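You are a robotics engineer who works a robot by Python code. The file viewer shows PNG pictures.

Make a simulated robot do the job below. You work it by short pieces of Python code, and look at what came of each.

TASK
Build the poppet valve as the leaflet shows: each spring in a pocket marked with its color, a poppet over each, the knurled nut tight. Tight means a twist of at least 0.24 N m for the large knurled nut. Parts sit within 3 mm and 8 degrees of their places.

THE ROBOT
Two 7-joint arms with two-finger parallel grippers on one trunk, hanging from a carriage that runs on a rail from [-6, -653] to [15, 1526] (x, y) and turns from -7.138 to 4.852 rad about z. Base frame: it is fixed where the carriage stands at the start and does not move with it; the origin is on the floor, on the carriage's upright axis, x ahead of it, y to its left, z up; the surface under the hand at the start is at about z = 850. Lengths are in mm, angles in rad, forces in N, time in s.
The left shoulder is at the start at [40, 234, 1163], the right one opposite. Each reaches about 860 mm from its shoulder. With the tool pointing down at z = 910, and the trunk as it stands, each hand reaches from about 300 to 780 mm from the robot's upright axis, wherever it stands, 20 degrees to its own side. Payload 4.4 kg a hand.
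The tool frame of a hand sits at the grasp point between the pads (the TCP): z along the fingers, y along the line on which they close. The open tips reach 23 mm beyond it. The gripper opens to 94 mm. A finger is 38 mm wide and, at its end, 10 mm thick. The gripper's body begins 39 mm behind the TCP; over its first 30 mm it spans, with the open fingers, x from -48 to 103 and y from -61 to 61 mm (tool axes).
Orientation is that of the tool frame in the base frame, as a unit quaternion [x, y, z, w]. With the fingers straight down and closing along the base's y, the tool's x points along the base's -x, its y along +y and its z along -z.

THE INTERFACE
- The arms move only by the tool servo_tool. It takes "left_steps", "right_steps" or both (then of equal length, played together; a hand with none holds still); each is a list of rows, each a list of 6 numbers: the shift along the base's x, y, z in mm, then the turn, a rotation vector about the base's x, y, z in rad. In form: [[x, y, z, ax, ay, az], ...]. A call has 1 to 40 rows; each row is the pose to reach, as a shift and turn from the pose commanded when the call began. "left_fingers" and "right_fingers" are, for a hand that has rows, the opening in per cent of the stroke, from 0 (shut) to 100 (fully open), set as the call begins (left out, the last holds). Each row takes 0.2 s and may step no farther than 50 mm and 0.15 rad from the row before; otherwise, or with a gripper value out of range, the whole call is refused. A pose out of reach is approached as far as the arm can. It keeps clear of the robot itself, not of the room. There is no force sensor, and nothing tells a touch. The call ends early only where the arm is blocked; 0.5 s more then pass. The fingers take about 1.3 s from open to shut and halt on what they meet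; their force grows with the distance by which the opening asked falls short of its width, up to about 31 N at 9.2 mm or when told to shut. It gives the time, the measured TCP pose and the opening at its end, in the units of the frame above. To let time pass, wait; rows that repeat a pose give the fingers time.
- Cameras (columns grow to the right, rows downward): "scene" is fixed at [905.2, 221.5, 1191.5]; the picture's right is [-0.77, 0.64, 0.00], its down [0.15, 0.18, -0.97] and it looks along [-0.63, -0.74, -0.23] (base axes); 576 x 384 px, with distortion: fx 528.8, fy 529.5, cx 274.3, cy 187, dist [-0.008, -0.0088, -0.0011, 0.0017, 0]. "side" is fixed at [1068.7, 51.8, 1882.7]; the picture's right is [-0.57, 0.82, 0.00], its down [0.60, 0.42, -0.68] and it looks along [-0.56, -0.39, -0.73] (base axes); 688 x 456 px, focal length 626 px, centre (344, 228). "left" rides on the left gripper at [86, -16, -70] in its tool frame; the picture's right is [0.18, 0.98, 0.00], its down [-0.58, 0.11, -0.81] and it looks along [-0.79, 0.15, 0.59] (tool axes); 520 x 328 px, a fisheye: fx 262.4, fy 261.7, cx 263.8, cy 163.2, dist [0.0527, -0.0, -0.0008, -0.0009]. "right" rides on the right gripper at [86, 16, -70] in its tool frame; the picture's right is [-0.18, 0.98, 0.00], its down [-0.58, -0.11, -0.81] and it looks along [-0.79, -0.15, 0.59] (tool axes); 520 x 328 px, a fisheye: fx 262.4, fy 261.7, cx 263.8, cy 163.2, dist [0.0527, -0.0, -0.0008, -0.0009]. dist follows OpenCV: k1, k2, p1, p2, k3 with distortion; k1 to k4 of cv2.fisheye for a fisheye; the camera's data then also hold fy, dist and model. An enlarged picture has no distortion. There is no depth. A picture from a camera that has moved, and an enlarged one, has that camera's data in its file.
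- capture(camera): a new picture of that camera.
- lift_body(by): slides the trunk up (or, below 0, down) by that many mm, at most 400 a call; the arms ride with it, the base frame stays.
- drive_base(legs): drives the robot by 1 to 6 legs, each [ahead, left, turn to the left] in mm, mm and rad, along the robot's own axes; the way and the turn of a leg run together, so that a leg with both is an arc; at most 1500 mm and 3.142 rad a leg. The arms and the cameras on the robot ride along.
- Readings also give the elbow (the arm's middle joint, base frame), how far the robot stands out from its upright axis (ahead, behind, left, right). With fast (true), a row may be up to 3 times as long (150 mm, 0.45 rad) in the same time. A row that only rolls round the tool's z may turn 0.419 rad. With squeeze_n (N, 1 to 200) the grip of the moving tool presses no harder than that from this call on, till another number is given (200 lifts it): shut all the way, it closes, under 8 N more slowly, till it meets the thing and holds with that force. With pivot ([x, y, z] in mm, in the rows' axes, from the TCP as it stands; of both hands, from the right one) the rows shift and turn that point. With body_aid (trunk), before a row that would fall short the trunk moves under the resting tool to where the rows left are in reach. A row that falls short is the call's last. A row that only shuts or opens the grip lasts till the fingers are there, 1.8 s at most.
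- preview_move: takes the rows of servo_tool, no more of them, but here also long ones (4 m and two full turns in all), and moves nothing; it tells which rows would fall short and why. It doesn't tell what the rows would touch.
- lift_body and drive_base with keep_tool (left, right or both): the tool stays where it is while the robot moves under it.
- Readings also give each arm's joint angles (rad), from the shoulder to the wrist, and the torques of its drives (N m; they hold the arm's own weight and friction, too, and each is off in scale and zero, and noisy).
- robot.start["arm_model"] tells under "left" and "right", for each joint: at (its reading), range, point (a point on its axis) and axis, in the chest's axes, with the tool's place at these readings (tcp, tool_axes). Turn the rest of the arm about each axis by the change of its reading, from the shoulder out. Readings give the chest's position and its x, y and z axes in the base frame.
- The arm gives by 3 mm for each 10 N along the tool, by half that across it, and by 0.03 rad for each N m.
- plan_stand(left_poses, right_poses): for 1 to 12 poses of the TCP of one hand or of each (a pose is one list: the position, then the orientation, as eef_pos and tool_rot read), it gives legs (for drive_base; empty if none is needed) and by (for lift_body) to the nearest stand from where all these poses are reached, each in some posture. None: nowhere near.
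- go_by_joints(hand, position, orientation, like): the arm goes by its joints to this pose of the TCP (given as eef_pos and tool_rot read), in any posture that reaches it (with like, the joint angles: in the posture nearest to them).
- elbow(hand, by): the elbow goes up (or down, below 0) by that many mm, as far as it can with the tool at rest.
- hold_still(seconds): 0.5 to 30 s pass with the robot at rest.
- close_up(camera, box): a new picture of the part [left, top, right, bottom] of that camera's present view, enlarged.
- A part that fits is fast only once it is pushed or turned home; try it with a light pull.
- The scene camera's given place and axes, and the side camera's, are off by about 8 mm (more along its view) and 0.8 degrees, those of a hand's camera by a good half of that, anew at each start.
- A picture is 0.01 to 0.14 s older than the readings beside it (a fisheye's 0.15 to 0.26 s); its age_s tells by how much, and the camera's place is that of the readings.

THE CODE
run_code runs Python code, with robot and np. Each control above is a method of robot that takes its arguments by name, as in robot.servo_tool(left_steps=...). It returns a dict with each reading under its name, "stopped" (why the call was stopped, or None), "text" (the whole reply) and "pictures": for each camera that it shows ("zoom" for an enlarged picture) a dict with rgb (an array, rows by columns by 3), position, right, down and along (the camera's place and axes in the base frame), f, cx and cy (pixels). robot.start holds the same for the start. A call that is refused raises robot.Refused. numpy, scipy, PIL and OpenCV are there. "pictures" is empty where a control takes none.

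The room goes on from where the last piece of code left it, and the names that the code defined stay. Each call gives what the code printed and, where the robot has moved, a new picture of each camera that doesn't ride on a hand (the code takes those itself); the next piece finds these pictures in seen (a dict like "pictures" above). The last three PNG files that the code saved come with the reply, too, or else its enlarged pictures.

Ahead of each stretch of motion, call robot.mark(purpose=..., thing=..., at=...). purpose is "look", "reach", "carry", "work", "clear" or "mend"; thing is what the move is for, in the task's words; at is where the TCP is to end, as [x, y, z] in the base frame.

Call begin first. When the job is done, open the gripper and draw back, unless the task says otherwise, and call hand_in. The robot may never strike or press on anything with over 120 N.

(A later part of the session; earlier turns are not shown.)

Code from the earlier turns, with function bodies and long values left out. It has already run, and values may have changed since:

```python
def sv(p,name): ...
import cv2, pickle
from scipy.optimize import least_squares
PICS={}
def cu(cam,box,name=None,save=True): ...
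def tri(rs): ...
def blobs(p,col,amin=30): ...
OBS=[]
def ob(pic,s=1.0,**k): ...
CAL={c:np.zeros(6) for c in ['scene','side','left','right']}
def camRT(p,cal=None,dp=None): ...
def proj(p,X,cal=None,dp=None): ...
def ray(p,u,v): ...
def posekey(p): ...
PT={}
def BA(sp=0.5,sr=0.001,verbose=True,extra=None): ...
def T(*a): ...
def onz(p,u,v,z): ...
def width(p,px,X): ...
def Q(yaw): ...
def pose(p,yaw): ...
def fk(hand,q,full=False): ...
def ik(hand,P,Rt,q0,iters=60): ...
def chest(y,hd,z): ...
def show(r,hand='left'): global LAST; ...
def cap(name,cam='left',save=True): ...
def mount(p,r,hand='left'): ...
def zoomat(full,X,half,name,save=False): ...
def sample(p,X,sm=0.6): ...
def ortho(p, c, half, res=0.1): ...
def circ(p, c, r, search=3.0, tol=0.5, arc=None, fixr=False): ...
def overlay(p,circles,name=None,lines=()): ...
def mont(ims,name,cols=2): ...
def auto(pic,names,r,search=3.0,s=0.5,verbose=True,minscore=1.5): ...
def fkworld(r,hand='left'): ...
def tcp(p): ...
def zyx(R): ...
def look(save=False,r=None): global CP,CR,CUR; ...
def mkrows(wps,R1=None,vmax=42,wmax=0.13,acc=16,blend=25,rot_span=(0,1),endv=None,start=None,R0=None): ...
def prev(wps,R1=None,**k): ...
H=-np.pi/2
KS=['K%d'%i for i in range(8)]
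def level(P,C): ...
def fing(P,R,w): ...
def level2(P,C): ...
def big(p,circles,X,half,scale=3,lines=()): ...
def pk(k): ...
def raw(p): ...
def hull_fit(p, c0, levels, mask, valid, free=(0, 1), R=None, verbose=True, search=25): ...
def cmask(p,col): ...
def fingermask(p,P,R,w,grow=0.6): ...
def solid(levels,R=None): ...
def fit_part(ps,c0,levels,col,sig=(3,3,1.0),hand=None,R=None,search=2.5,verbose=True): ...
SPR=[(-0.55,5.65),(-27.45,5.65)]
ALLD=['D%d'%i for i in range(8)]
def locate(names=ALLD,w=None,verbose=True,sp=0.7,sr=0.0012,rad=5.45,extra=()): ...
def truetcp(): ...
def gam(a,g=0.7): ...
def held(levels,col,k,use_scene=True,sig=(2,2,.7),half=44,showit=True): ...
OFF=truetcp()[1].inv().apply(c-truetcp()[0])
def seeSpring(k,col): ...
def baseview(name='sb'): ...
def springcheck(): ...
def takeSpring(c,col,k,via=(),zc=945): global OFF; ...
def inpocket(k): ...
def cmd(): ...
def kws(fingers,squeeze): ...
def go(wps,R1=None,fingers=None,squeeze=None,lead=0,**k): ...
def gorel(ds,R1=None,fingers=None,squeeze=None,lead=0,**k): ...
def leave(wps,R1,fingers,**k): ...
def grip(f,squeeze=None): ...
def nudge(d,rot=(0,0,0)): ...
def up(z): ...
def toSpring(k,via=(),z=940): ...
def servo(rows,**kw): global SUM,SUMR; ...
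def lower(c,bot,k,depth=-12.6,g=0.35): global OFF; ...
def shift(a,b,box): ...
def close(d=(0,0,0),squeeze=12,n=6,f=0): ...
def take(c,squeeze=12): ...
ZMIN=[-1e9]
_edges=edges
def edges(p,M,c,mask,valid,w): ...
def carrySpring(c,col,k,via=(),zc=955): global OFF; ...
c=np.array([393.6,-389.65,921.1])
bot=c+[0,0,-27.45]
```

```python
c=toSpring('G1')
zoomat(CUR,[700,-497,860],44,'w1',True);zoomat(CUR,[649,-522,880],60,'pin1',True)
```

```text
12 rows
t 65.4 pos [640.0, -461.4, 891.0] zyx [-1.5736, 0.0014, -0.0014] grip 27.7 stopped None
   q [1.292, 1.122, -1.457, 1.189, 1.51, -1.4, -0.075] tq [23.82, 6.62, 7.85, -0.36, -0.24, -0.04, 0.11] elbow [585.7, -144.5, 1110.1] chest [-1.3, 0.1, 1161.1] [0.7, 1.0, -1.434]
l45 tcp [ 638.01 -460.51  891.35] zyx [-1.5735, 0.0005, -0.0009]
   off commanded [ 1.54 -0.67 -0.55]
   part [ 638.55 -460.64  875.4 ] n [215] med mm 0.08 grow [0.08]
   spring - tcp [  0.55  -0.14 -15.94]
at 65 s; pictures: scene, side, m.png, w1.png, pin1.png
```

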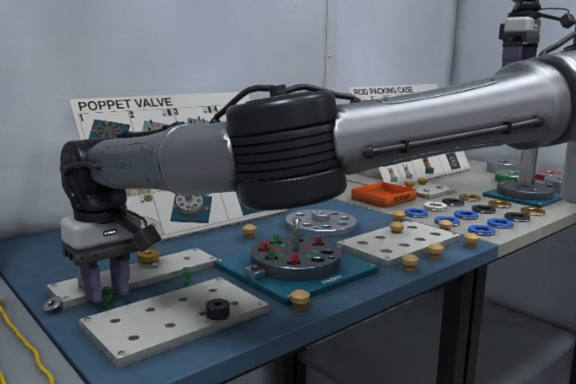

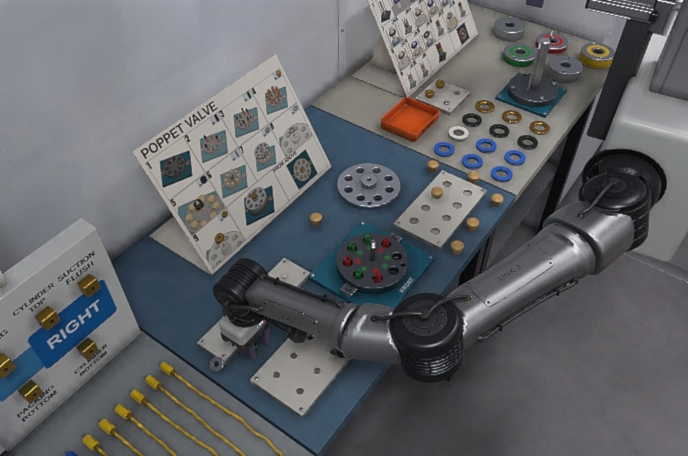

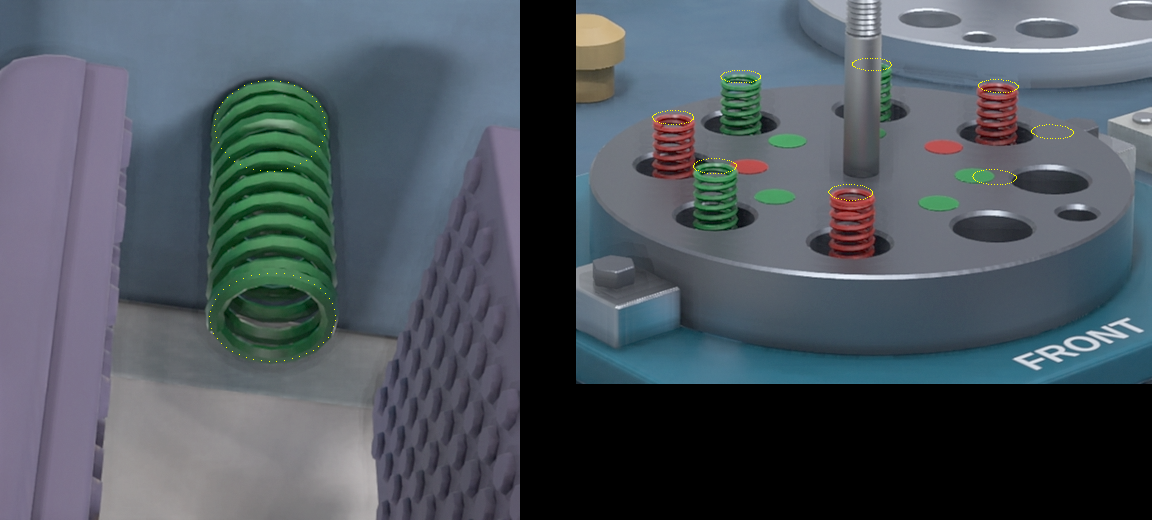

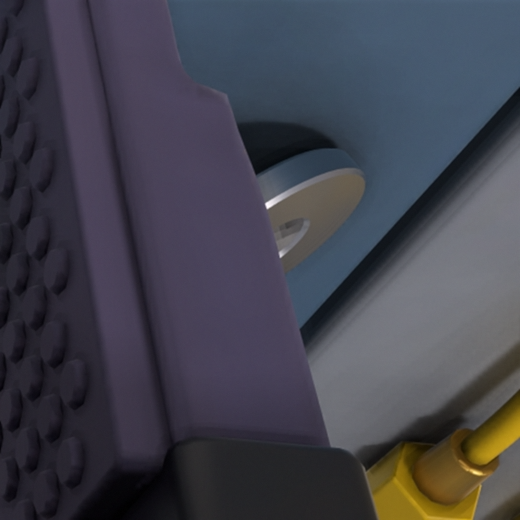

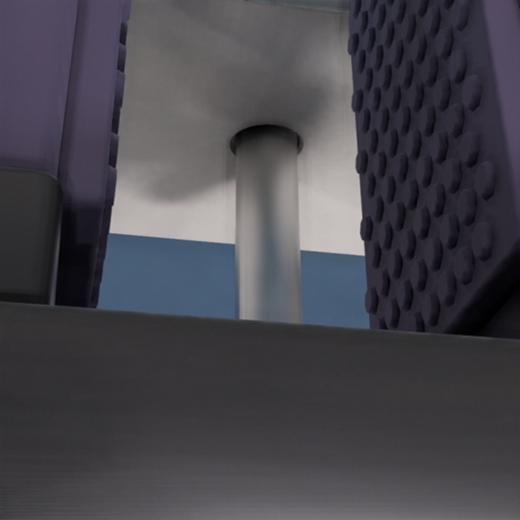

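```python
take(c)
zoomat(CUR,[700,-497,860],44,'w2',False)
c,bot=carrySpring(c,'g','K2')
```

```text
1 rows
t 67.1 pos [640.0, -461.5, 890.9] zyx [-1.5736, 0.0014, -0.0014] grip 10.9 stopped None
   q [1.292, 1.122, -1.457, 1.19, 1.51, -1.4, -0.075] tq [24.59, 7.14, 7.18, -0.37, -0.12, -0.07, 0.17] elbow [582.8, -143.8, 1110.7] chest [-1.3, -0.1, 1161.1] [0.7, 1.0, -1.434]
l46 tcp [ 638.   -460.54  891.28] zyx [-1.5738, 0.0001, -0.0006]
   off commanded [ 1.48 -0.72 -0.63]
   part [ 638.29 -460.92  877.68] n [67] med mm 0.08 grow [-0.11]
   in tool [-0.38  0.3  13.6 ]
13 rows
t 70.1 pos [343.2, -338.6, 932.2] zyx [-1.5736, 0.0014, -0.0014] grip 10.9 stopped None
   q [1.319, 1.175, -1.496, 2.274, 1.396, -1.515, 0.96] tq [18.7, 4.16, 7.17, 1.27, 0.01, -0.01, -0.03] elbow [591.6, -129.4, 1117.4] chest [0.5, 0.6, 1157.0] [0.7, 1.1, -1.434]
l47 tcp [ 343.05 -336.98  931.44] zyx [-1.5713, 0.0018, -0.0]
   off commanded [0.92 0.36 0.72]
   located by ['D0'] dp [-1.14 -0.23  0.39] [-0.21  0.22 -0.23] res px 0.2
   part [ 342.46 -337.1   918.24] n [74] med mm 0.08 grow [-0.51]
   part [ 342.38 -336.68  918.59] n [73, 59] med mm 0.09 grow [-0.55 -0.33]
   in tool [ 0.52  0.5  13.25]  bottom - target [0.24 1.14 6.56]
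at 70 s; pictures: scene, side, m.png
```

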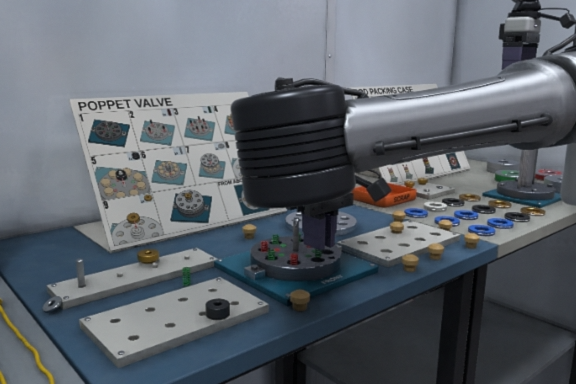

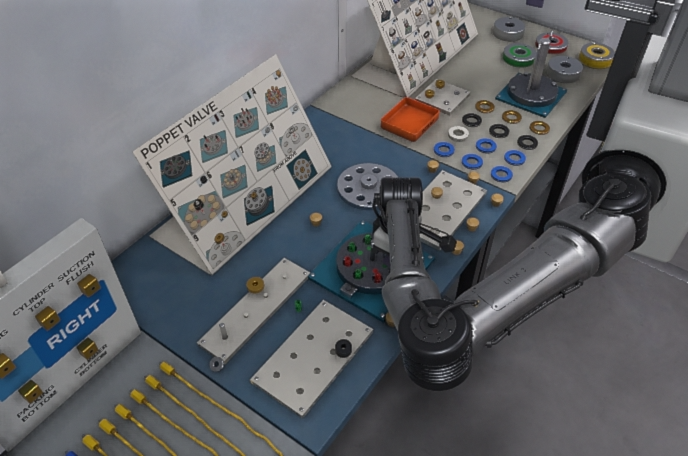

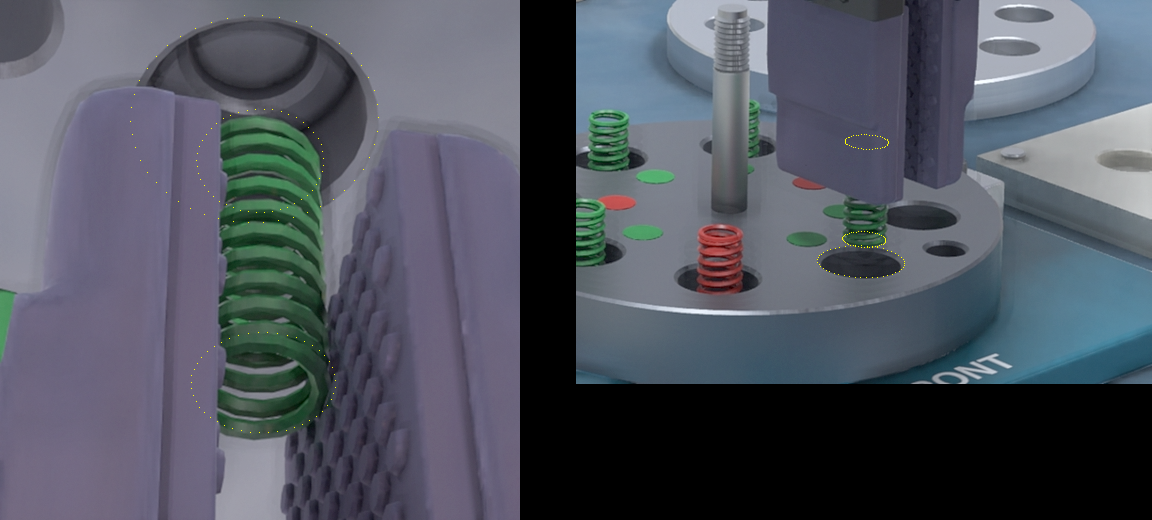

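```python
c=c+[-0.4,-0.2,0];bot=bot+[-0.4,-0.2,0]
e=lower(c,bot,'K2',depth=-13.0,g=0.5)
```

```text
seen [  0.16  -0.94 -19.01] by command [  0.14  -0.78 -18.35]
4 rows
t 71.3 pos [342.9, -339.0, 911.9] zyx [-1.5736, 0.0014, -0.0014] grip 10.9 stopped None
   q [1.283, 1.166, -1.513, 2.257, 1.353, -1.484, 0.956] tq [19.0, 5.83, 6.91, 1.97, -0.21, 0.07, 0.12] elbow [591.0, -126.7, 1109.4] chest [0.5, 0.6, 1157.0] [0.7, 1.0, -1.434]
l48 tcp [ 342.4  -337.72  912.55] zyx [-1.5723, -0.0014, 0.0019]
   off commanded [ 0.22  0.64 -0.21]
   located by ['D0'] dp [-0.22 -0.43  0.92] [-0.33  0.08 -0.06] res px 0.2
   bottom - pocket [  0.22  -0.15 -12.33]
at 71 s; pictures: scene, side, m.png
```

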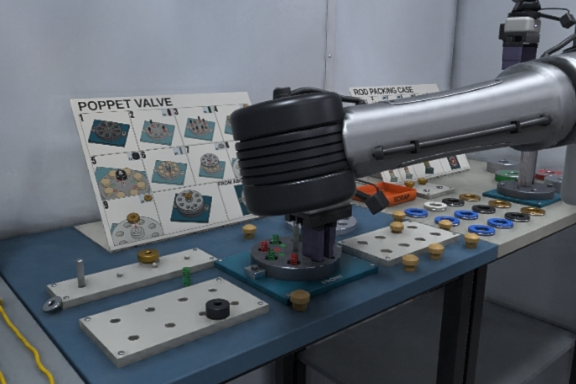

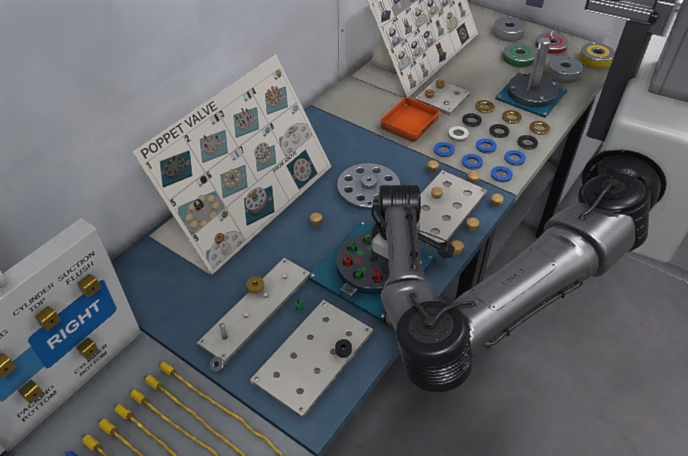

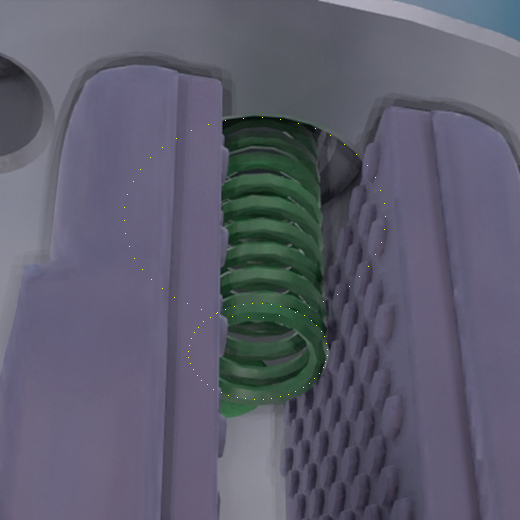

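```python
c=toSpring('G3',via=[[410,-350,940]])
```

```text
11 rows
t 74.5 pos [512.7, -452.4, 892.0] zyx [-1.568, 0.0042, 0.0014] grip 28.1 stopped None
   q [1.25, 1.133, -1.436, 1.592, 1.433, -1.419, 0.325] tq [23.32, 7.09, 8.14, 1.07, -0.22, 0.06, 0.2] elbow [586.1, -141.1, 1107.7] chest [-0.1, 0.6, 1164.5] [0.7, 1.0, -1.434]
l49 tcp [ 511.23 -451.07  893.29] zyx [-1.5688, -0.0, -0.0006]
   off commanded [-0.96  0.72  0.92]
   part [ 511.43 -452.63  876.1 ] n [213] med mm 0.07 grow [0.08]
   spring - tcp [  0.2   -1.56 -17.19]
at 75 s; pictures: scene, side, m.png
```

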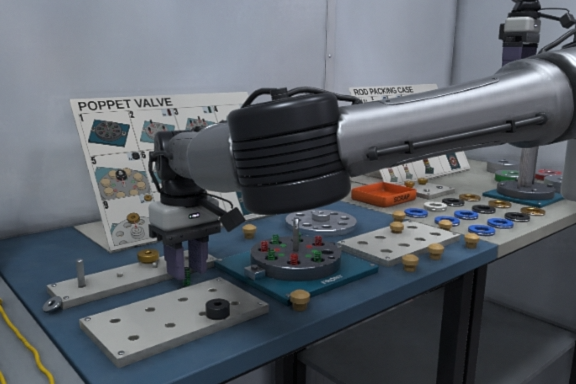

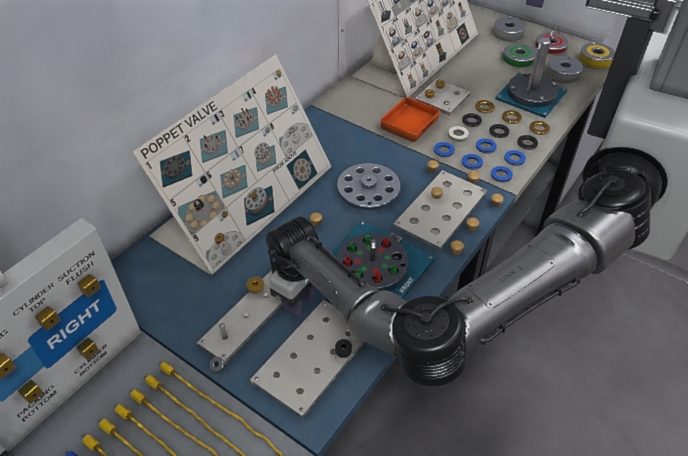

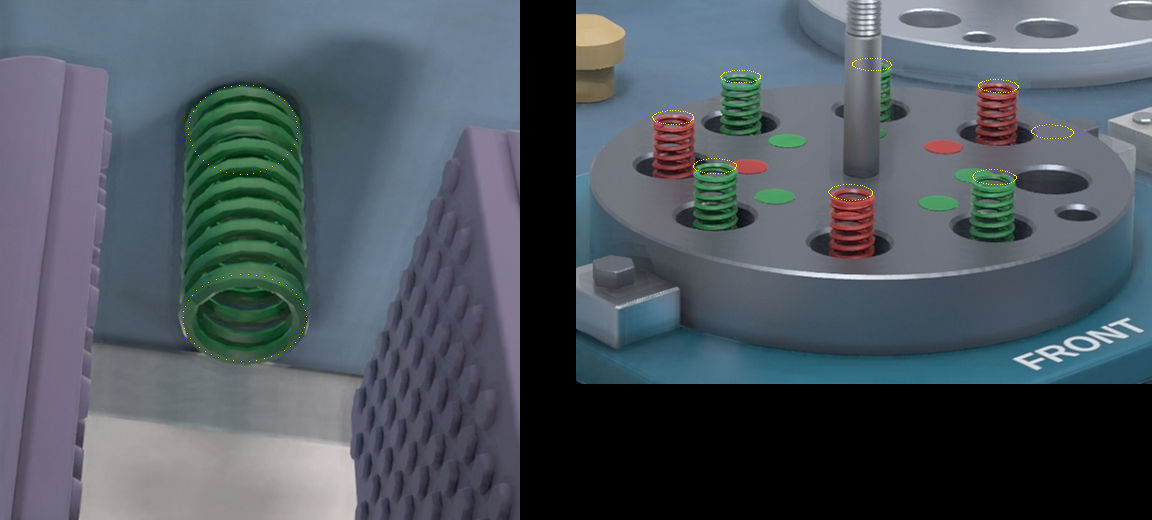

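```python
take(c)
c,bot=carrySpring(c,'g','K1',via=[[385,-338,955]])
```

```text
1 rows
t 75.9 pos [513.2, -453.4, 892.3] zyx [-1.5694, 0.0028, 0.0] grip 11.0 stopped None
   q [1.25, 1.129, -1.436, 1.592, 1.433, -1.421, 0.326] tq [23.96, 7.11, 7.6, 0.63, -0.07, -0.03, 0.09] elbow [583.4, -143.2, 1107.5] chest [0.0, 0.6, 1164.5] [0.7, 1.0, -1.434]
l50 tcp [ 511.35 -452.65  892.45] zyx [-1.568, 0.0029, 0.0002]
   off commanded [-0.58 -0.63  0.65]
   part [ 511.45 -452.88  877.7 ] n [76] med mm 0.02 grow [0.01]
   in tool [-0.27  0.09 14.75]
11 rows
t 78.6 pos [303.5, -354.7, 934.3] zyx [-1.568, 0.0028, 0.0] grip 10.9 stopped None
   q [1.304, 1.049, -1.475, 2.253, 1.384, -1.55, 1.063] tq [20.69, 4.11, 6.88, 2.04, -0.17, 0.07, 0.07] elbow [573.9, -169.3, 1106.8] chest [0.0, 0.6, 1164.0] [0.7, 1.0, -1.434]
l51 tcp [ 302.62 -352.67  933.87] zyx [-1.5684, 0.0027, 0.0002]
   off commanded [-2.45 -0.54  1.83]
   located by ['D2', 'D3', 'D4'] dp [ 0.47 -0.28  0.36] [-0.15 -0.14  0.19] res px 0.5
   part [ 303.38 -352.98  919.5 ] n [70] med mm 0.07 grow [-0.23]
   part [ 303.29 -352.82  919.83] n [70, 64] med mm 0.07 grow [-0.2  -0.51]
   in tool [ 0.11  0.17 14.42]  bottom - target [-1.93 -0.08  7.8 ]
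at 79 s; pictures: scene, side, m.png
```

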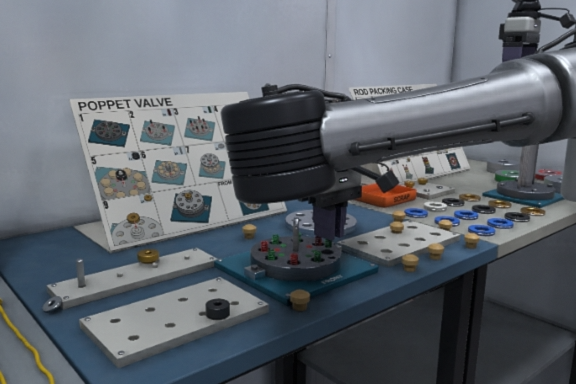

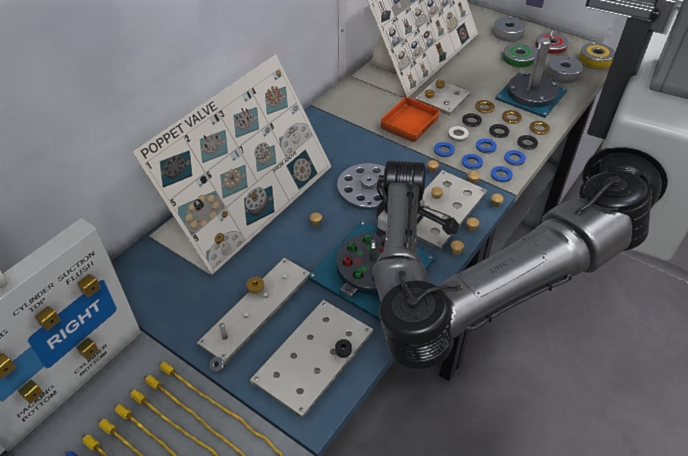

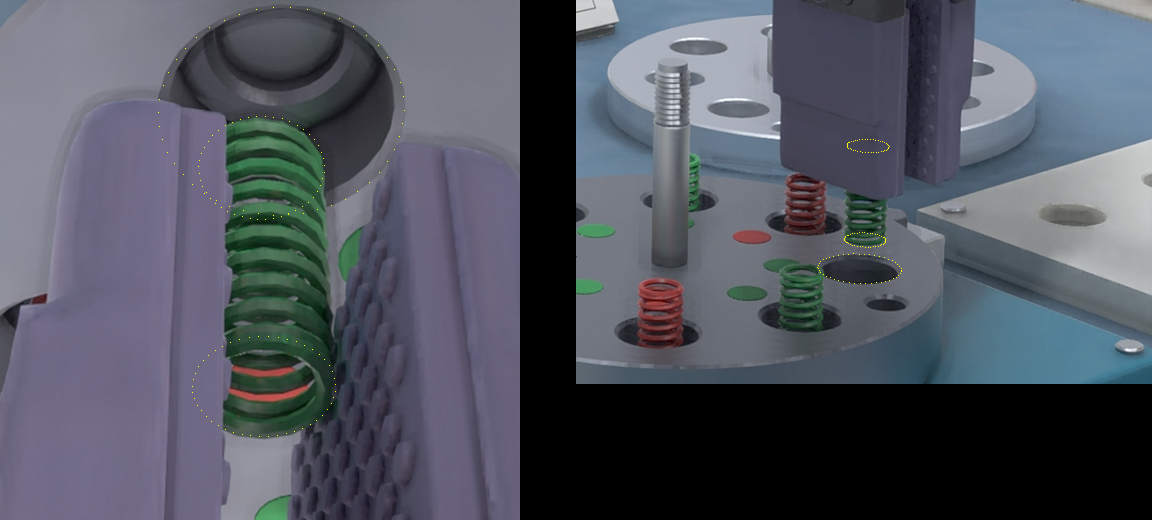

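```python
e=lower(c,bot,'K1',depth=-13.0,g=0.5)
```

```text
seen [  1.93   0.08 -20.25] by command [ -0.02  -0.42 -18.34]
4 rows
t 79.9 pos [307.1, -353.5, 912.3] zyx [-1.5708, 0.0057, 0.0] grip 10.9 stopped None
   q [1.262, 1.052, -1.494, 2.239, 1.335, -1.517, 1.051] tq [21.17, 5.06, 7.27, 2.3, -0.04, -0.12, 0.14] elbow [569.8, -166.5, 1100.5] chest [-0.1, 0.6, 1164.0] [0.7, 1.0, -1.434]
l52 tcp [ 305.46 -352.67  913.7 ] zyx [-1.568, 0.0012, 0.0004]
   off commanded [-0.11  0.3   0.03]
   located by ['D0', 'D3', 'D4'] dp [ 0.51 -0.37 -0.86] [-0.01  0.26  0.35] res px 0.7
   bottom - pocket [  0.93  -0.21 -14.16]
at 80 s; pictures: scene, side, m.png
```

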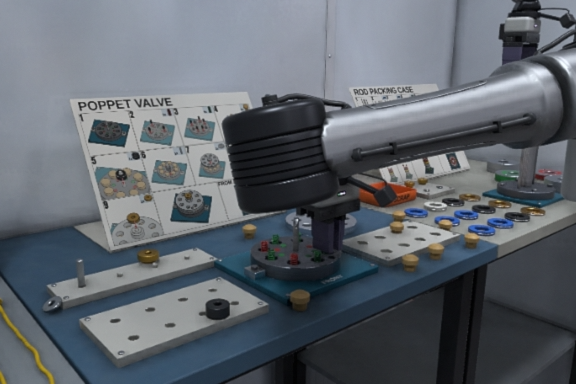

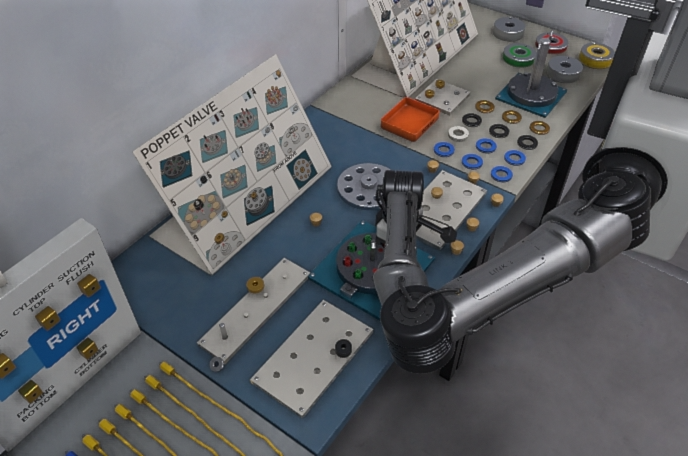

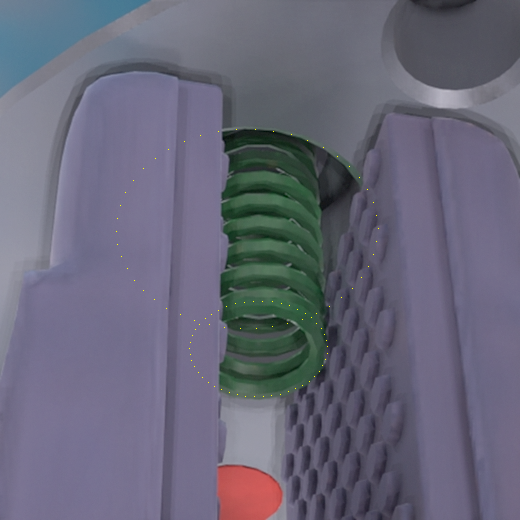

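```python
import time
t0=time.time()
OBS[:]=list({(o[0],o[1]):o for o in OBS}.values())
for k in ['R1','R2','R3','G1','G2','G3','G4','G5']: pass
ob('sc_pop',Pe=(474,164))
KS0={k:PT[k].copy() for k in KS}
BA(sp=0.8,sr=0.001,extra=level2,verbose=False);print(time.time()-t0)
for c_ in CAL: print(c_,CAL[c_][:3],CAL[c_][3:]*1000)
ctr=np.mean([PT[d] for d in ALLD],0)
angs=np.array([np.degrees(np.arctan2(*(PT['D%d'%i]-ctr)[[1,0]]))+45*i for i in range(8)])%360
print(ctr,angs,np.array([np.linalg.norm(PT[d]-ctr) for d in ALLD]),PT['STUD'])
print({k:PT[k].round(1).tolist() for k in PT if k[0]=='P' or k in('SP','NUT','HUB')})
print(level2(PT,CAL)[-14:].reshape(-1,2))
```

```text
150.89248943328857
scene [-0.12 -1.77  6.19] [-3.99  3.2  -5.92]
side [ 1.76 -2.57  7.42] [-1.86 -3.06 -1.04]
left [-1.5  -2.06  5.26] [-7.32  0.05  4.2 ]
right [ 3.41 -6.85  3.09] [ 8.63 -7.5   1.41]
[ 341.48 -389.56  884.31] [179.36 179.37 179.38 179.4  179.39 179.34 179.4  179.37] [31.17 31.19 31.18 31.18 31.18 31.18 31.21 31.18] [ 341.51 -389.49  941.07]
{'P1': [203.3, -410.0, 863.9], 'P2': [204.3, -306.4, 863.9], 'P3': [-0.9, -408.5, 863.9], 'P4': [0.4, -304.1, 863.9], 'PIN': [649.8, -522.3, 903.7], 'HUB': [135.8, -535.3, 877.4], 'NUT': [526.1, -550.9, 877.1], 'PH': [188.4, -498.1, 863.9], 'Pa': [301.2, -567.0, 875.6], 'Pb': [430.9, -282.0, 875.4], 'Pc': [194.3, -268.5, 875.5], 'Pd': [114.3, -271.8, 875.6], 'Pf': [-24.9, -341.6, 875.6], 'Pg': [77.6, -384.6, 881.0], 'Ph': [-4.9, -441.2, 875.5], 'SP': [544.3, -319.5, 878.8]}
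[[-0.21 -0.12]
 [-0.67 -0.4 ]
 [ 0.59 -0.58]
 [ 0.11  0.63]
 [ 0.14  0.14]
 [ 0.55  0.9 ]
 [-0.43 -0.14]]
at 80 s; pictures: none, as the robot has not moved
```

```python
A0=np.radians(angs.mean())
for i in range(8):
    a=A0-np.pi/4*i;PT['K%d'%i]=ctr+52.1*np.array([np.cos(a),np.sin(a),0]);PT['D%d'%i]=ctr+31.18*np.array([np.cos(a),np.sin(a),0])
PT['C']=ctr.copy();ZT=849.7
print('Pe',onz('sc_pop',474,164,875.5));PT['Pe']=onz('sc_pop',474,164,875.5)
POP=[(0,6.6),(-5.0,13.1),(-13,13.1),(-13,9.5),(-25.8,9.5)]
def pov(p,ks,L=None): return overlay(p,[(PT[k]+[0,0,dz],r) for k in ks for dz,r in (L or POP)])
mont([big('sc_pop1',[(PT['Pb']+[0,0,dz],r) for dz,r in POP],PT['Pb']-[0,0,12],85),big('r0_b',[(PT['Pb']+[0,0,dz],r) for dz,r in POP],PT['Pb']-[0,0,5],60,4),
      big('l13f',[(PT['Pa']+[0,0,dz],r) for dz,r in POP],PT['Pa']-[0,0,12],120,2),big('sc_pop',[(PT['Pe']+[0,0,dz],r) for dz,r in POP],PT['Pe']-[0,0,12],60,4)],'m.png')
P0,R0=cmd()
for k,y in [('Pc',-90),('Pd',-110),('Pe',-135),('Pf',-90),('Ph',-90)]:
    rows=mkrows([up(945),[PT[k][0],PT[k][1],945],[PT[k][0],PT[k][1],888]],Q(np.radians(y)),start=P0,R0=R0)
    print(k,robot.preview_move(left_steps=rows)['text'])
```

```text
Pe [  11.57 -262.28  875.5 ]
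Pc every row is in reach
Pd every row is in reach
Pe every row is in reach
Pf every row is in reach
Ph every row is in reach
at 80 s; pictures: scene, side, m.png
```

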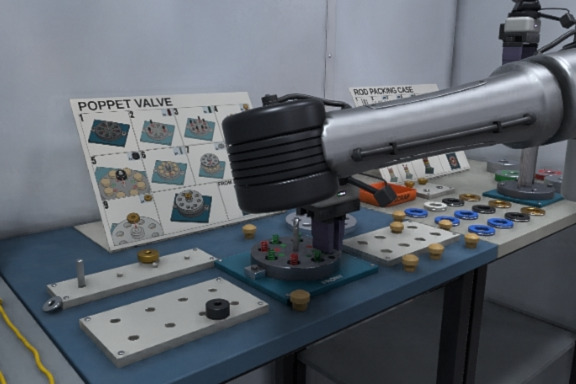

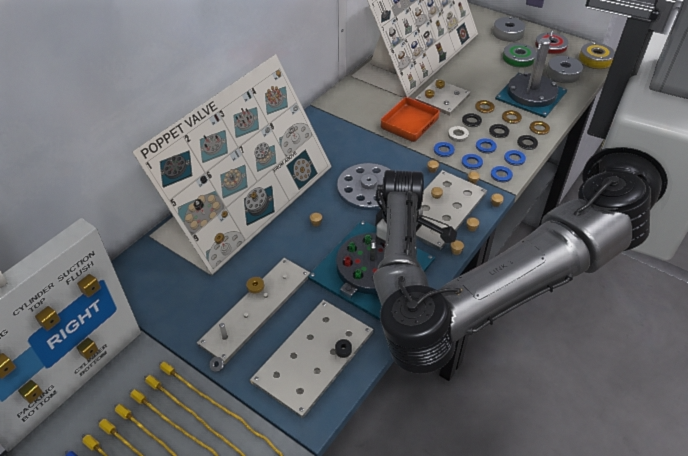

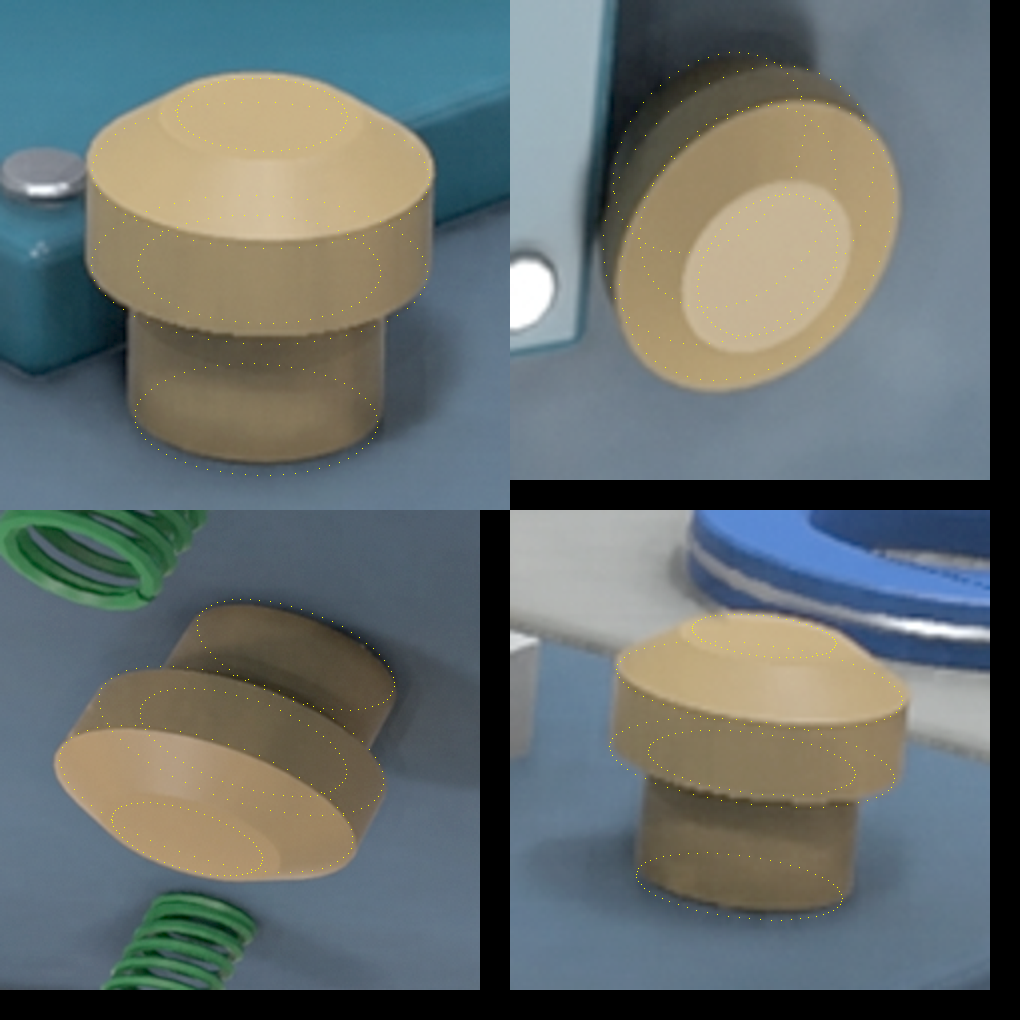

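```python
POP=[[(0,7.8),(-5,13.2),(-13,13.2)],[(-13,9.8),(-24.7,9.8),(-25.8,8.8)]]
def flat(L): return [x for part in L for x in part]
def fit_part2(ps,c0,parts,col,sig=(3,3,1.0),hand=None,R=None,search=2.5,verbose=True,maskf=None,block=()):
    ps=[PICS[p] if isinstance(p,str) else p for p in ps];Ms=[solid(l,R) for l in parts];c=np.array(c0,float);c0=c.copy()
    masks=[(maskf or cmask)(p,col) for p in ps]
    valid=[~fingermask(p,*hand) if hand else np.ones_like(m) for p,m in zip(ps,masks)]
    for p,v in zip(ps,valid):
        for B in block:
            m=np.zeros(v.shape,np.uint8);cv2.fillConvexPoly(m,cv2.convexHull(np.clip(proj(p,B),-3000,3000).astype(np.int32)),1);v&=cv2.dilate(m,np.ones((7,7),np.uint8))==0
    sc=[np.linalg.norm(proj(p,c+camRT(p)[0][:,0])-proj(p,c)) for p in ps]
    for it in range(4):
        Es=[]
        for p,m,v,k in zip(ps,masks,valid,sc):
            out=[];hulls=[cv2.convexHull(proj(p,M+c).astype(np.float32)) for M in Ms]
            for i,M in enumerate(Ms):
                P3,N,E=_edges(p,M,c,m,v,max(4,k*(search if it<2 else 1.0)))
                if len(E)==0: continue
                q=proj(p,P3+c);keep=np.array([all(cv2.pointPolygonTest(h,(float(a),float(b)),True)<-k*1.0 for j,h in enumerate(hulls) if j!=i) for a,b in q],bool)
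                out.append((P3[keep],N[keep],E[keep]))
            Es.append(tuple(np.concatenate(x) for x in zip(*out)) if out else (np.zeros((0,3)),np.zeros((0,2)),np.zeros((0,2))))
        def f(x):
            r=[((proj(p,P3+x[:3])-E)*N).sum(1)/k/0.15+x[3+j] for j,(p,(P3,N,E),k) in enumerate(zip(ps,Es,sc)) if len(E)]
            return np.concatenate(r+[x[3:]*4,(x[:3]-c0)/np.array(sig)*3])
        n=sum(len(e[2]) for e in Es)
        def loss(z):
            rho=np.vstack([np.log1p(z),1/(1+z),-1/(1+z)**2]) if it>0 else np.vstack([2*(np.sqrt(1+z)-1),(1+z)**-.5,-.5*(1+z)**-1.5])
            rho[0,n:]=z[n:];rho[1,n:]=1;rho[2,n:]=0;return rho
        s=least_squares(f,np.r_[c,np.zeros(len(ps))],loss=loss,f_scale=1.5);c=s.x[:3]
    if verbose: print('   part',c,'n',[len(e[2]) for e in Es],'med mm',(np.median(np.abs(s.fun))*.15).round(2),'grow',(s.x[3:]*.15).round(2))
    return c
def seePop(k):
    a=zoomat(CUR,PT[k]+[0,0,-8],58,CUR+'a')
    c=fit_part2([raw(a)],PT[k],POP,'y',sig=(3,3,.6),hand=(CP,CR,LAST['left_grip_width']),search=4)
    print('   poppet in tool',CR.inv().apply(c-CP));return c,overlay(raw(a),[(c+[0,0,dz],r) for dz,r in flat(POP)])
S=PT['Pc'];robot.mark(purpose='clear',thing='green spring',at=up(935))
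leave([up(935)],None,30)
robot.mark(purpose='reach',thing='poppet',at=[S[0],S[1],887.5])
go([[S[0],S[1],935],[S[0],S[1],887.5]],Q(H),fingers=43,blend=25)
c,im=seePop('Pc');mont([gam(im),springcheck()],'m.png')
```

```text
4 rows
t 81.5 pos [308.1, -354.2, 934.4] zyx [-1.5708, 0.0028, 0.0] grip 27.7 stopped None
   q [1.297, 1.059, -1.464, 2.251, 1.384, -1.552, 1.051] tq [20.73, 4.67, 6.87, 1.22, -0.03, -0.1, -0.05] elbow [571.9, -165.3, 1109.5] chest [-0.1, 0.7, 1164.0] [0.7, 1.0, -1.434]
l53 tcp [ 307.6  -352.67  935.18] zyx [-1.5684, 0.0014, -0.0]
   off commanded [ 1.51 -0.11 -0.13]
8 rows
t 83.5 pos [195.5, -269.6, 888.4] zyx [-1.5666, 0.0057, 0.0] grip 39.9 stopped None
   q [1.19, 0.806, -1.595, 2.487, 1.176, -1.599, 1.543] tq [18.51, 2.75, 5.04, 4.21, -0.2, -0.12, 0.16] elbow [522.0, -232.6, 1054.3] chest [-0.2, -0.8, 1158.5] [0.7, 1.0, -1.434]
l54 tcp [ 194.24 -268.74  887.25] zyx [-1.5668, 0.0029, 0.0]
   off commanded [0.16 0.08 0.4 ]
   part [ 193.32 -267.43  875.62] n [186] med mm 0.12 grow [0.02]
   poppet in tool [ 1.28 -0.92 11.64]
at 84 s; pictures: scene, side, m.png
```

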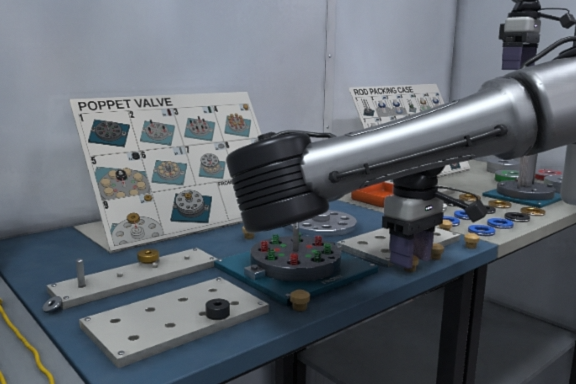

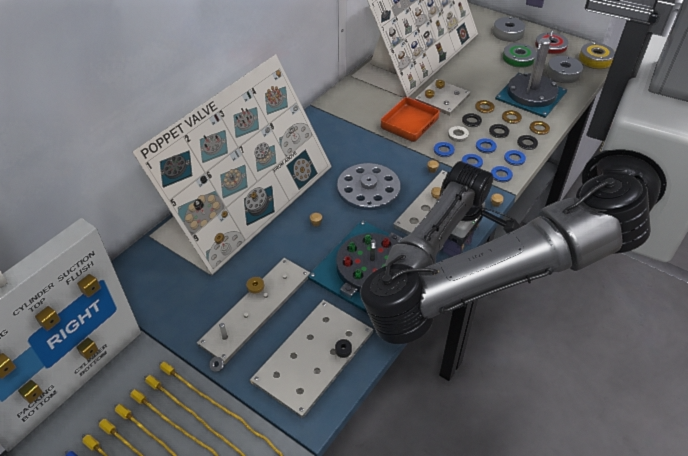

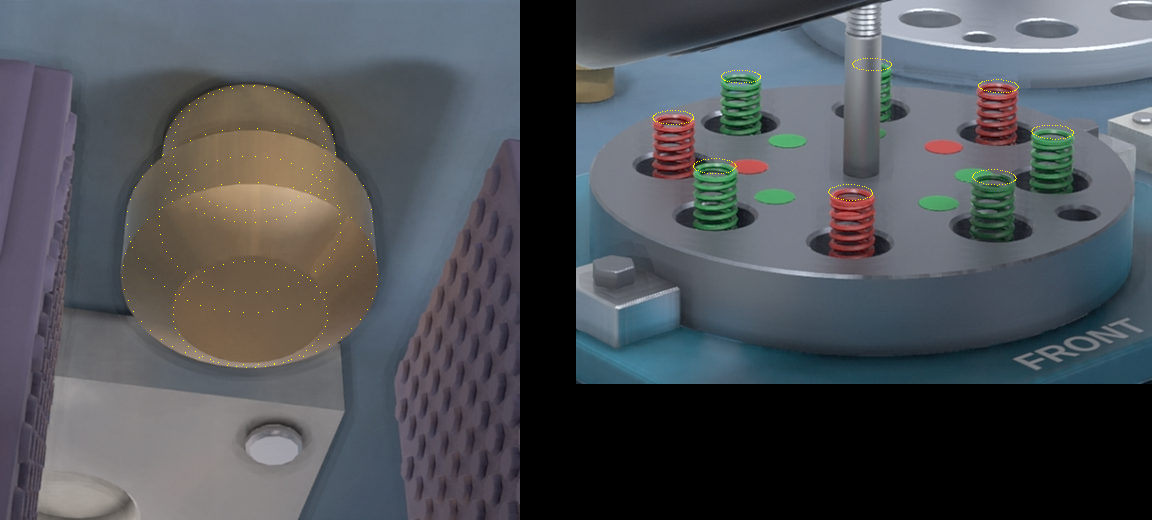

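```python
def others(k,done):
    return [solid(flat(POP))+PT[j]+[0,0,POPREST] for j in done if j!=k]
POPREST=20.5;DONE=[]
def held2(parts,col,k,sig=(2,2,.6),half=56,block=(),maskf=None):
    P,R=truetcp();c0=P+R.apply(OFF);w=LAST['left_grip_width'];Rm=R.as_matrix()@np.diag([-1,1,-1.]);L=flat(parts)
    mid=c0+[0,0,(L[0][0]+L[-1][0])/2]
    a=zoomat(CUR,mid,half,CUR+'a');b=zoomat('scene0',mid,48,'s'+CUR)
    c1=fit_part2([a],c0,parts,col,(2,2,.05),(P,R,w),Rm,block=block,maskf=maskf)
    c=fit_part2([a,b],c1,parts,col,sig,(P,R,w),Rm,search=1.6,block=block,maskf=maskf)
    bot=c+Rm@[0,0,L[-1][0]]
    print('   in tool',R.inv().apply(c-P),' bottom - target',bot-PT[k])
    cs=[(c+Rm@[0,0,dz],r) for dz,r in L]+[(PT[k],11.4)]
    mont([gam(overlay(a,cs)),gam(overlay(b,cs))],'m.png')
    return c,bot
def carryPop(c,k,yaw,via=(),zc=955,ztop=875.5):
    global OFF
    w=LAST['left_grip_width'];assert 24.5<w<27,w
    a=zoomat(CUR,c+[0,0,-8],56,CUR+'a')
    c0=CR.inv().apply(c-CP);c0[1]=0.15;c0=CP+CR.apply(c0)
    c2=fit_part2([raw(a)],c0,POP,'y',sig=(3,3,.3),hand=(CP,CR,w))
    OFF=CR.inv().apply(c2-CP);print('   in tool',OFF);assert abs(OFF[1])<1.2 and abs(OFF[0])<4
    R1=Q(np.radians(yaw));tg=PT[k]+[0,0,14+3+25.8]-R1.apply(OFF)
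    robot.mark(purpose='carry',thing='poppet',at=[tg[0],tg[1],918])
    go([up(zc)]+list(via)+[[tg[0],tg[1],zc],tg],R1,blend=[35]+[40]*len(via)+[12],rot_span=(0.1,0.85))
    locate();return held2(POP,'y',k,block=others(k,DONE))
take(c,15)
c,bot=carryPop(c,'K0',-90,zc=960)
```

```text
1 rows
t 84.9 pos [195.3, -269.3, 888.2] zyx [-1.5666, 0.0057, 0.0] grip 25.7 stopped None
   q [1.19, 0.805, -1.595, 2.489, 1.176, -1.599, 1.545] tq [19.66, 3.76, 5.93, 3.61, -0.15, 0.02, 0.07] elbow [522.0, -232.6, 1054.3] chest [-0.2, -0.8, 1158.5] [0.7, 1.0, -1.434]
l55 tcp [ 194.01 -268.43  887.04] zyx [-1.567, 0.003, -0.0002]
   off commanded [-0.13  0.34  0.18]
   part [ 193.73 -267.42  875.67] n [120] med mm 0.09 grow [0.04]
   in tool [ 0.97 -0.28 11.38]
9 rows
t 87.2 pos [290.3, -391.6, 938.9] zyx [-1.5666, 0.0057, 0.0] grip 25.7 stopped None
   q [1.312, 0.953, -1.449, 2.138, 1.4, -1.576, 1.038] tq [23.54, 3.82, 7.34, 1.35, -0.09, 0.11, 0.07] elbow [555.9, -201.4, 1105.0] chest [0.3, 0.1, 1162.8] [0.7, 1.0, -1.434]
l56 tcp [ 289.47 -392.12  938.55] zyx [-1.5678, 0.0004, -0.0012]
   off commanded [-0.15 -1.14  0.31]
   located by ['D0', 'D1', 'D2', 'D3', 'D4'] dp [ 0.83  1.35 -0.35] [ 0.36 -0.18  0.01] res px 0.4
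   part [ 290.08 -389.57  926.79] n [129] med mm 0.05 grow [-0.16]
   part [ 290.24 -390.19  926.15] n [132, 73] med mm 0.13 grow [-0.07 -0.19]
   in tool [ 0.55 -0.06 12.01]  bottom - target [ 0.84 -1.18 16.04]
at 87 s; pictures: scene, side, m.png
```

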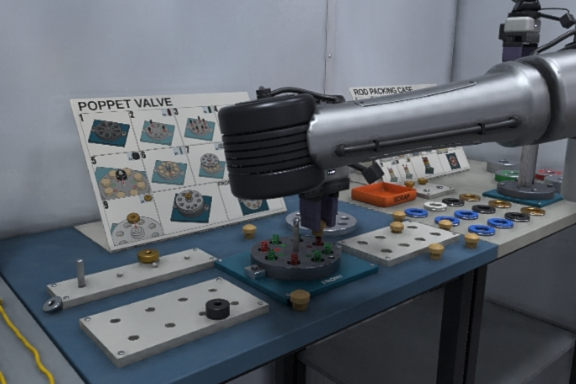

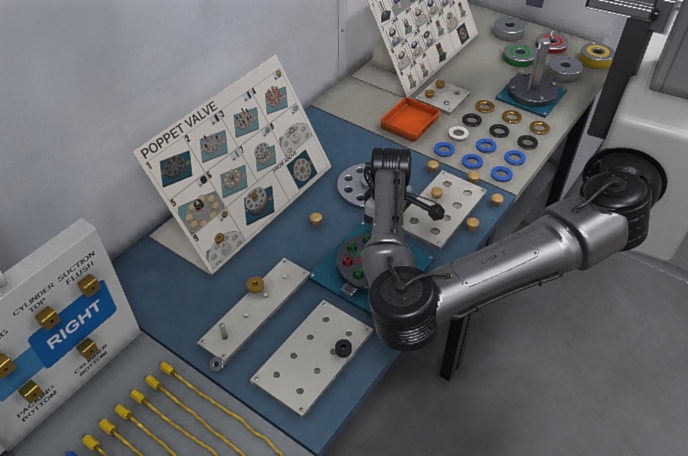

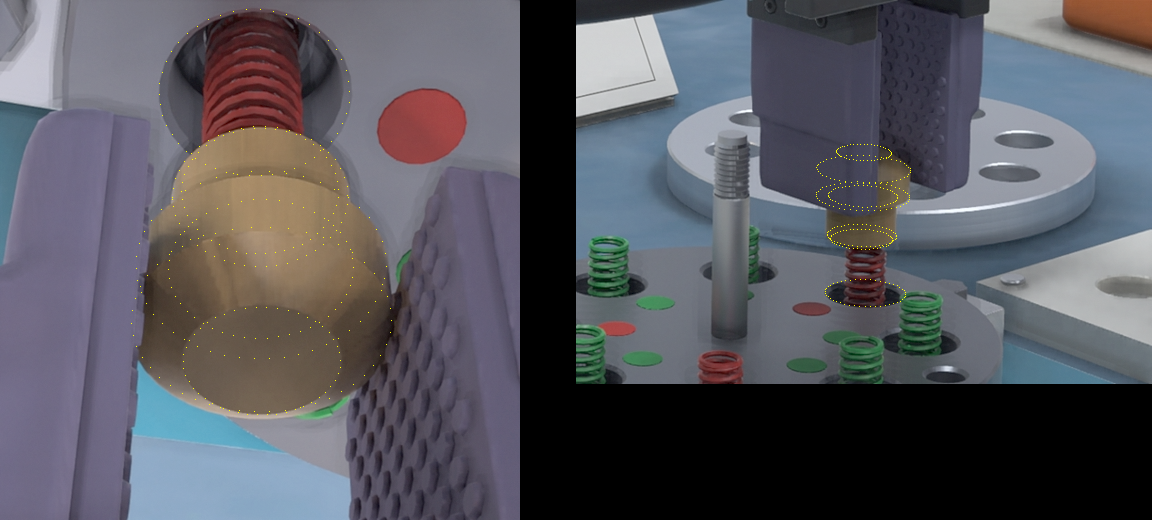

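```python
def lower2(c,bot,k,depth,g=0.4,v=5,first=1.0):
    global OFF
    P,R=truetcp();OFF=R.inv().apply(c-P)
    d=PT[k]+[0,0,depth]-bot
    dm=d+(P-cmd()[0]);print('   seen',d,'by command',dm);d=g*d+(1-g)*dm
    n=int(np.ceil((abs(d[2])-first)/v));rows=[[d[0],d[1],-first,0,0,0]]+[[d[0],d[1],-first+(d[2]+first)*(i+1)/n,0,0,0] for i in range(n)]
    servo([list(map(float,r)) for r in rows])
def inpocket2(k,parts=POP):
    locate();P,R=truetcp();L=flat(parts);c=P+R.apply(OFF);bot=P+R.apply(OFF+[0,0,-L[-1][0]]);e=bot-PT[k];print('   bottom - pocket',e)
    a=zoomat(CUR,c+[0,0,-12],56,CUR+'a');b=zoomat('scene0',c+[0,0,-12],48,'s'+CUR)
    cs=[(c+[0,0,dz],r) for dz,r in L[:3]]+[(PT[k],11.4)]
    mont([gam(overlay(a,cs)),gam(overlay(b,cs))],'m.png');return c,bot
lower2(c,bot,'K0',5,g=0.6)
c,bot=inpocket2('K0')
```

```text
seen [ -0.84   1.18 -11.04] by command [ -0.11   0.44 -11.38]
4 rows
t 88.4 pos [290.0, -390.8, 926.6] zyx [-1.5666, 0.0057, 0.0] grip 25.7 stopped None
   q [1.292, 0.951, -1.459, 2.138, 1.374, -1.56, 1.042] tq [22.24, 3.52, 7.32, 1.28, -0.24, 0.12, 0.04] elbow [554.8, -202.1, 1095.3] chest [0.3, 0.2, 1162.8] [0.7, 1.1, -1.434]
l57 tcp [ 288.8  -389.04  926.95] zyx [-1.5672, 0.0029, -0.0002]
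   off commanded [-0.02 -0.05 -0.47]
   located by ['D1', 'D2', 'D3', 'D4'] dp [-0.11  0.1  -0.41] [ 0.1   0.13 -0.11] res px 0.2
   bottom - pocket [-0.78  0.72  4.41]
at 88 s; pictures: scene, side, m.png
```

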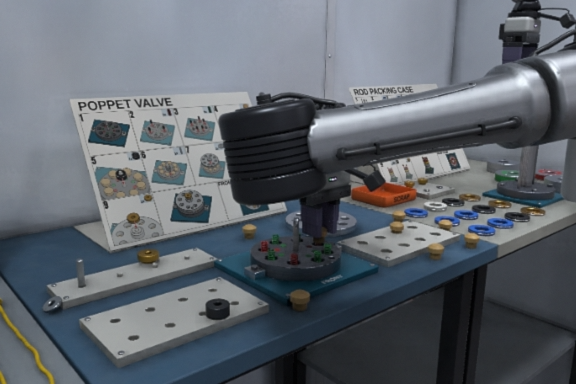

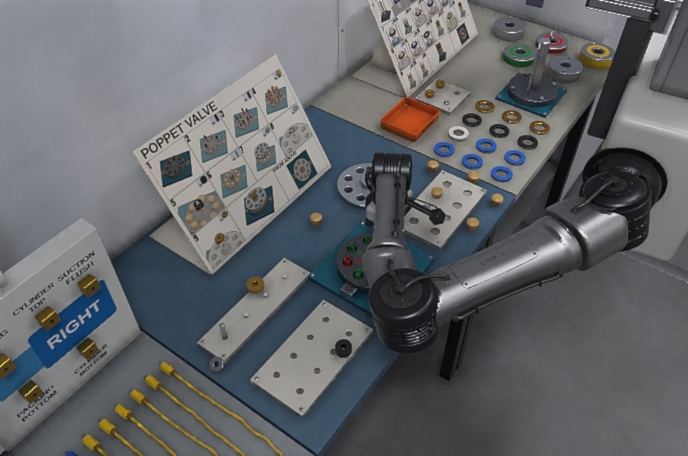

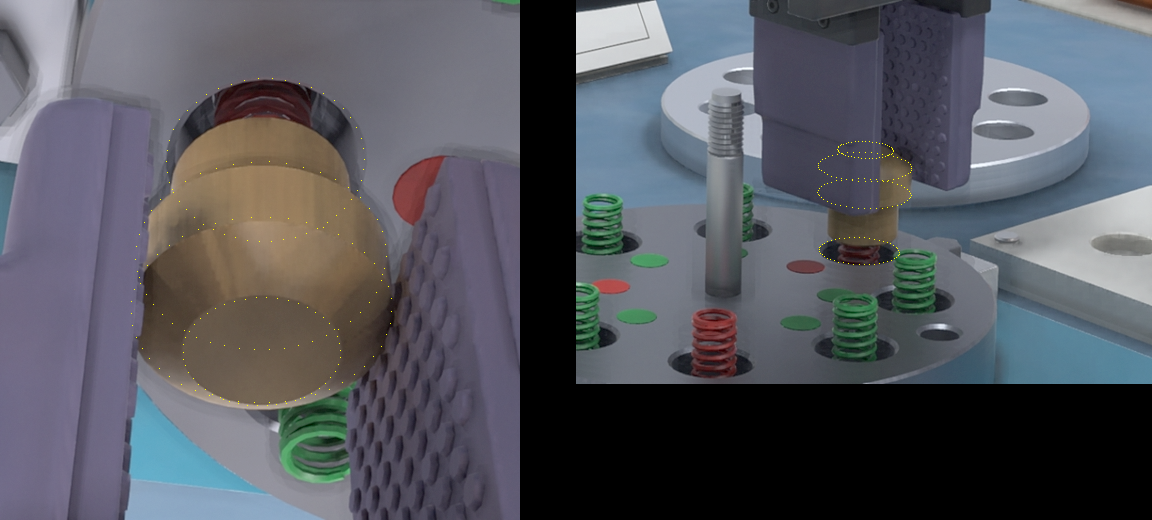

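```python
lower2(c,bot,'K0',-3.3,g=0.5)
c,bot=inpocket2('K0')
```

```text
seen [ 0.78 -0.72 -7.71] by command [ 0.42 -0.51 -8.49]
3 rows
t 89.4 pos [290.7, -390.4, 917.6] zyx [-1.5708, 0.0028, 0.0] grip 25.7 stopped None
   q [1.276, 0.949, -1.466, 2.128, 1.356, -1.546, 1.035] tq [23.23, 3.69, 6.98, 1.62, -0.28, 0.06, 0.08] elbow [553.5, -197.2, 1097.8] chest [0.2, 0.2, 1162.8] [0.7, 1.1, -1.434]
l58 tcp [ 288.85 -390.09  917.19] zyx [-1.5682, 0.0025, 0.0004]
   off commanded [-0.23  0.26 -1.73]
   located by ['D1', 'D2', 'D3', 'D4'] dp [1.05 0.22 1.01] [-0.08 -0.36  0.16] res px 0.2
   bottom - pocket [ 0.53 -0.23 -3.9 ]
at 89 s; pictures: scene, side, m.png
```

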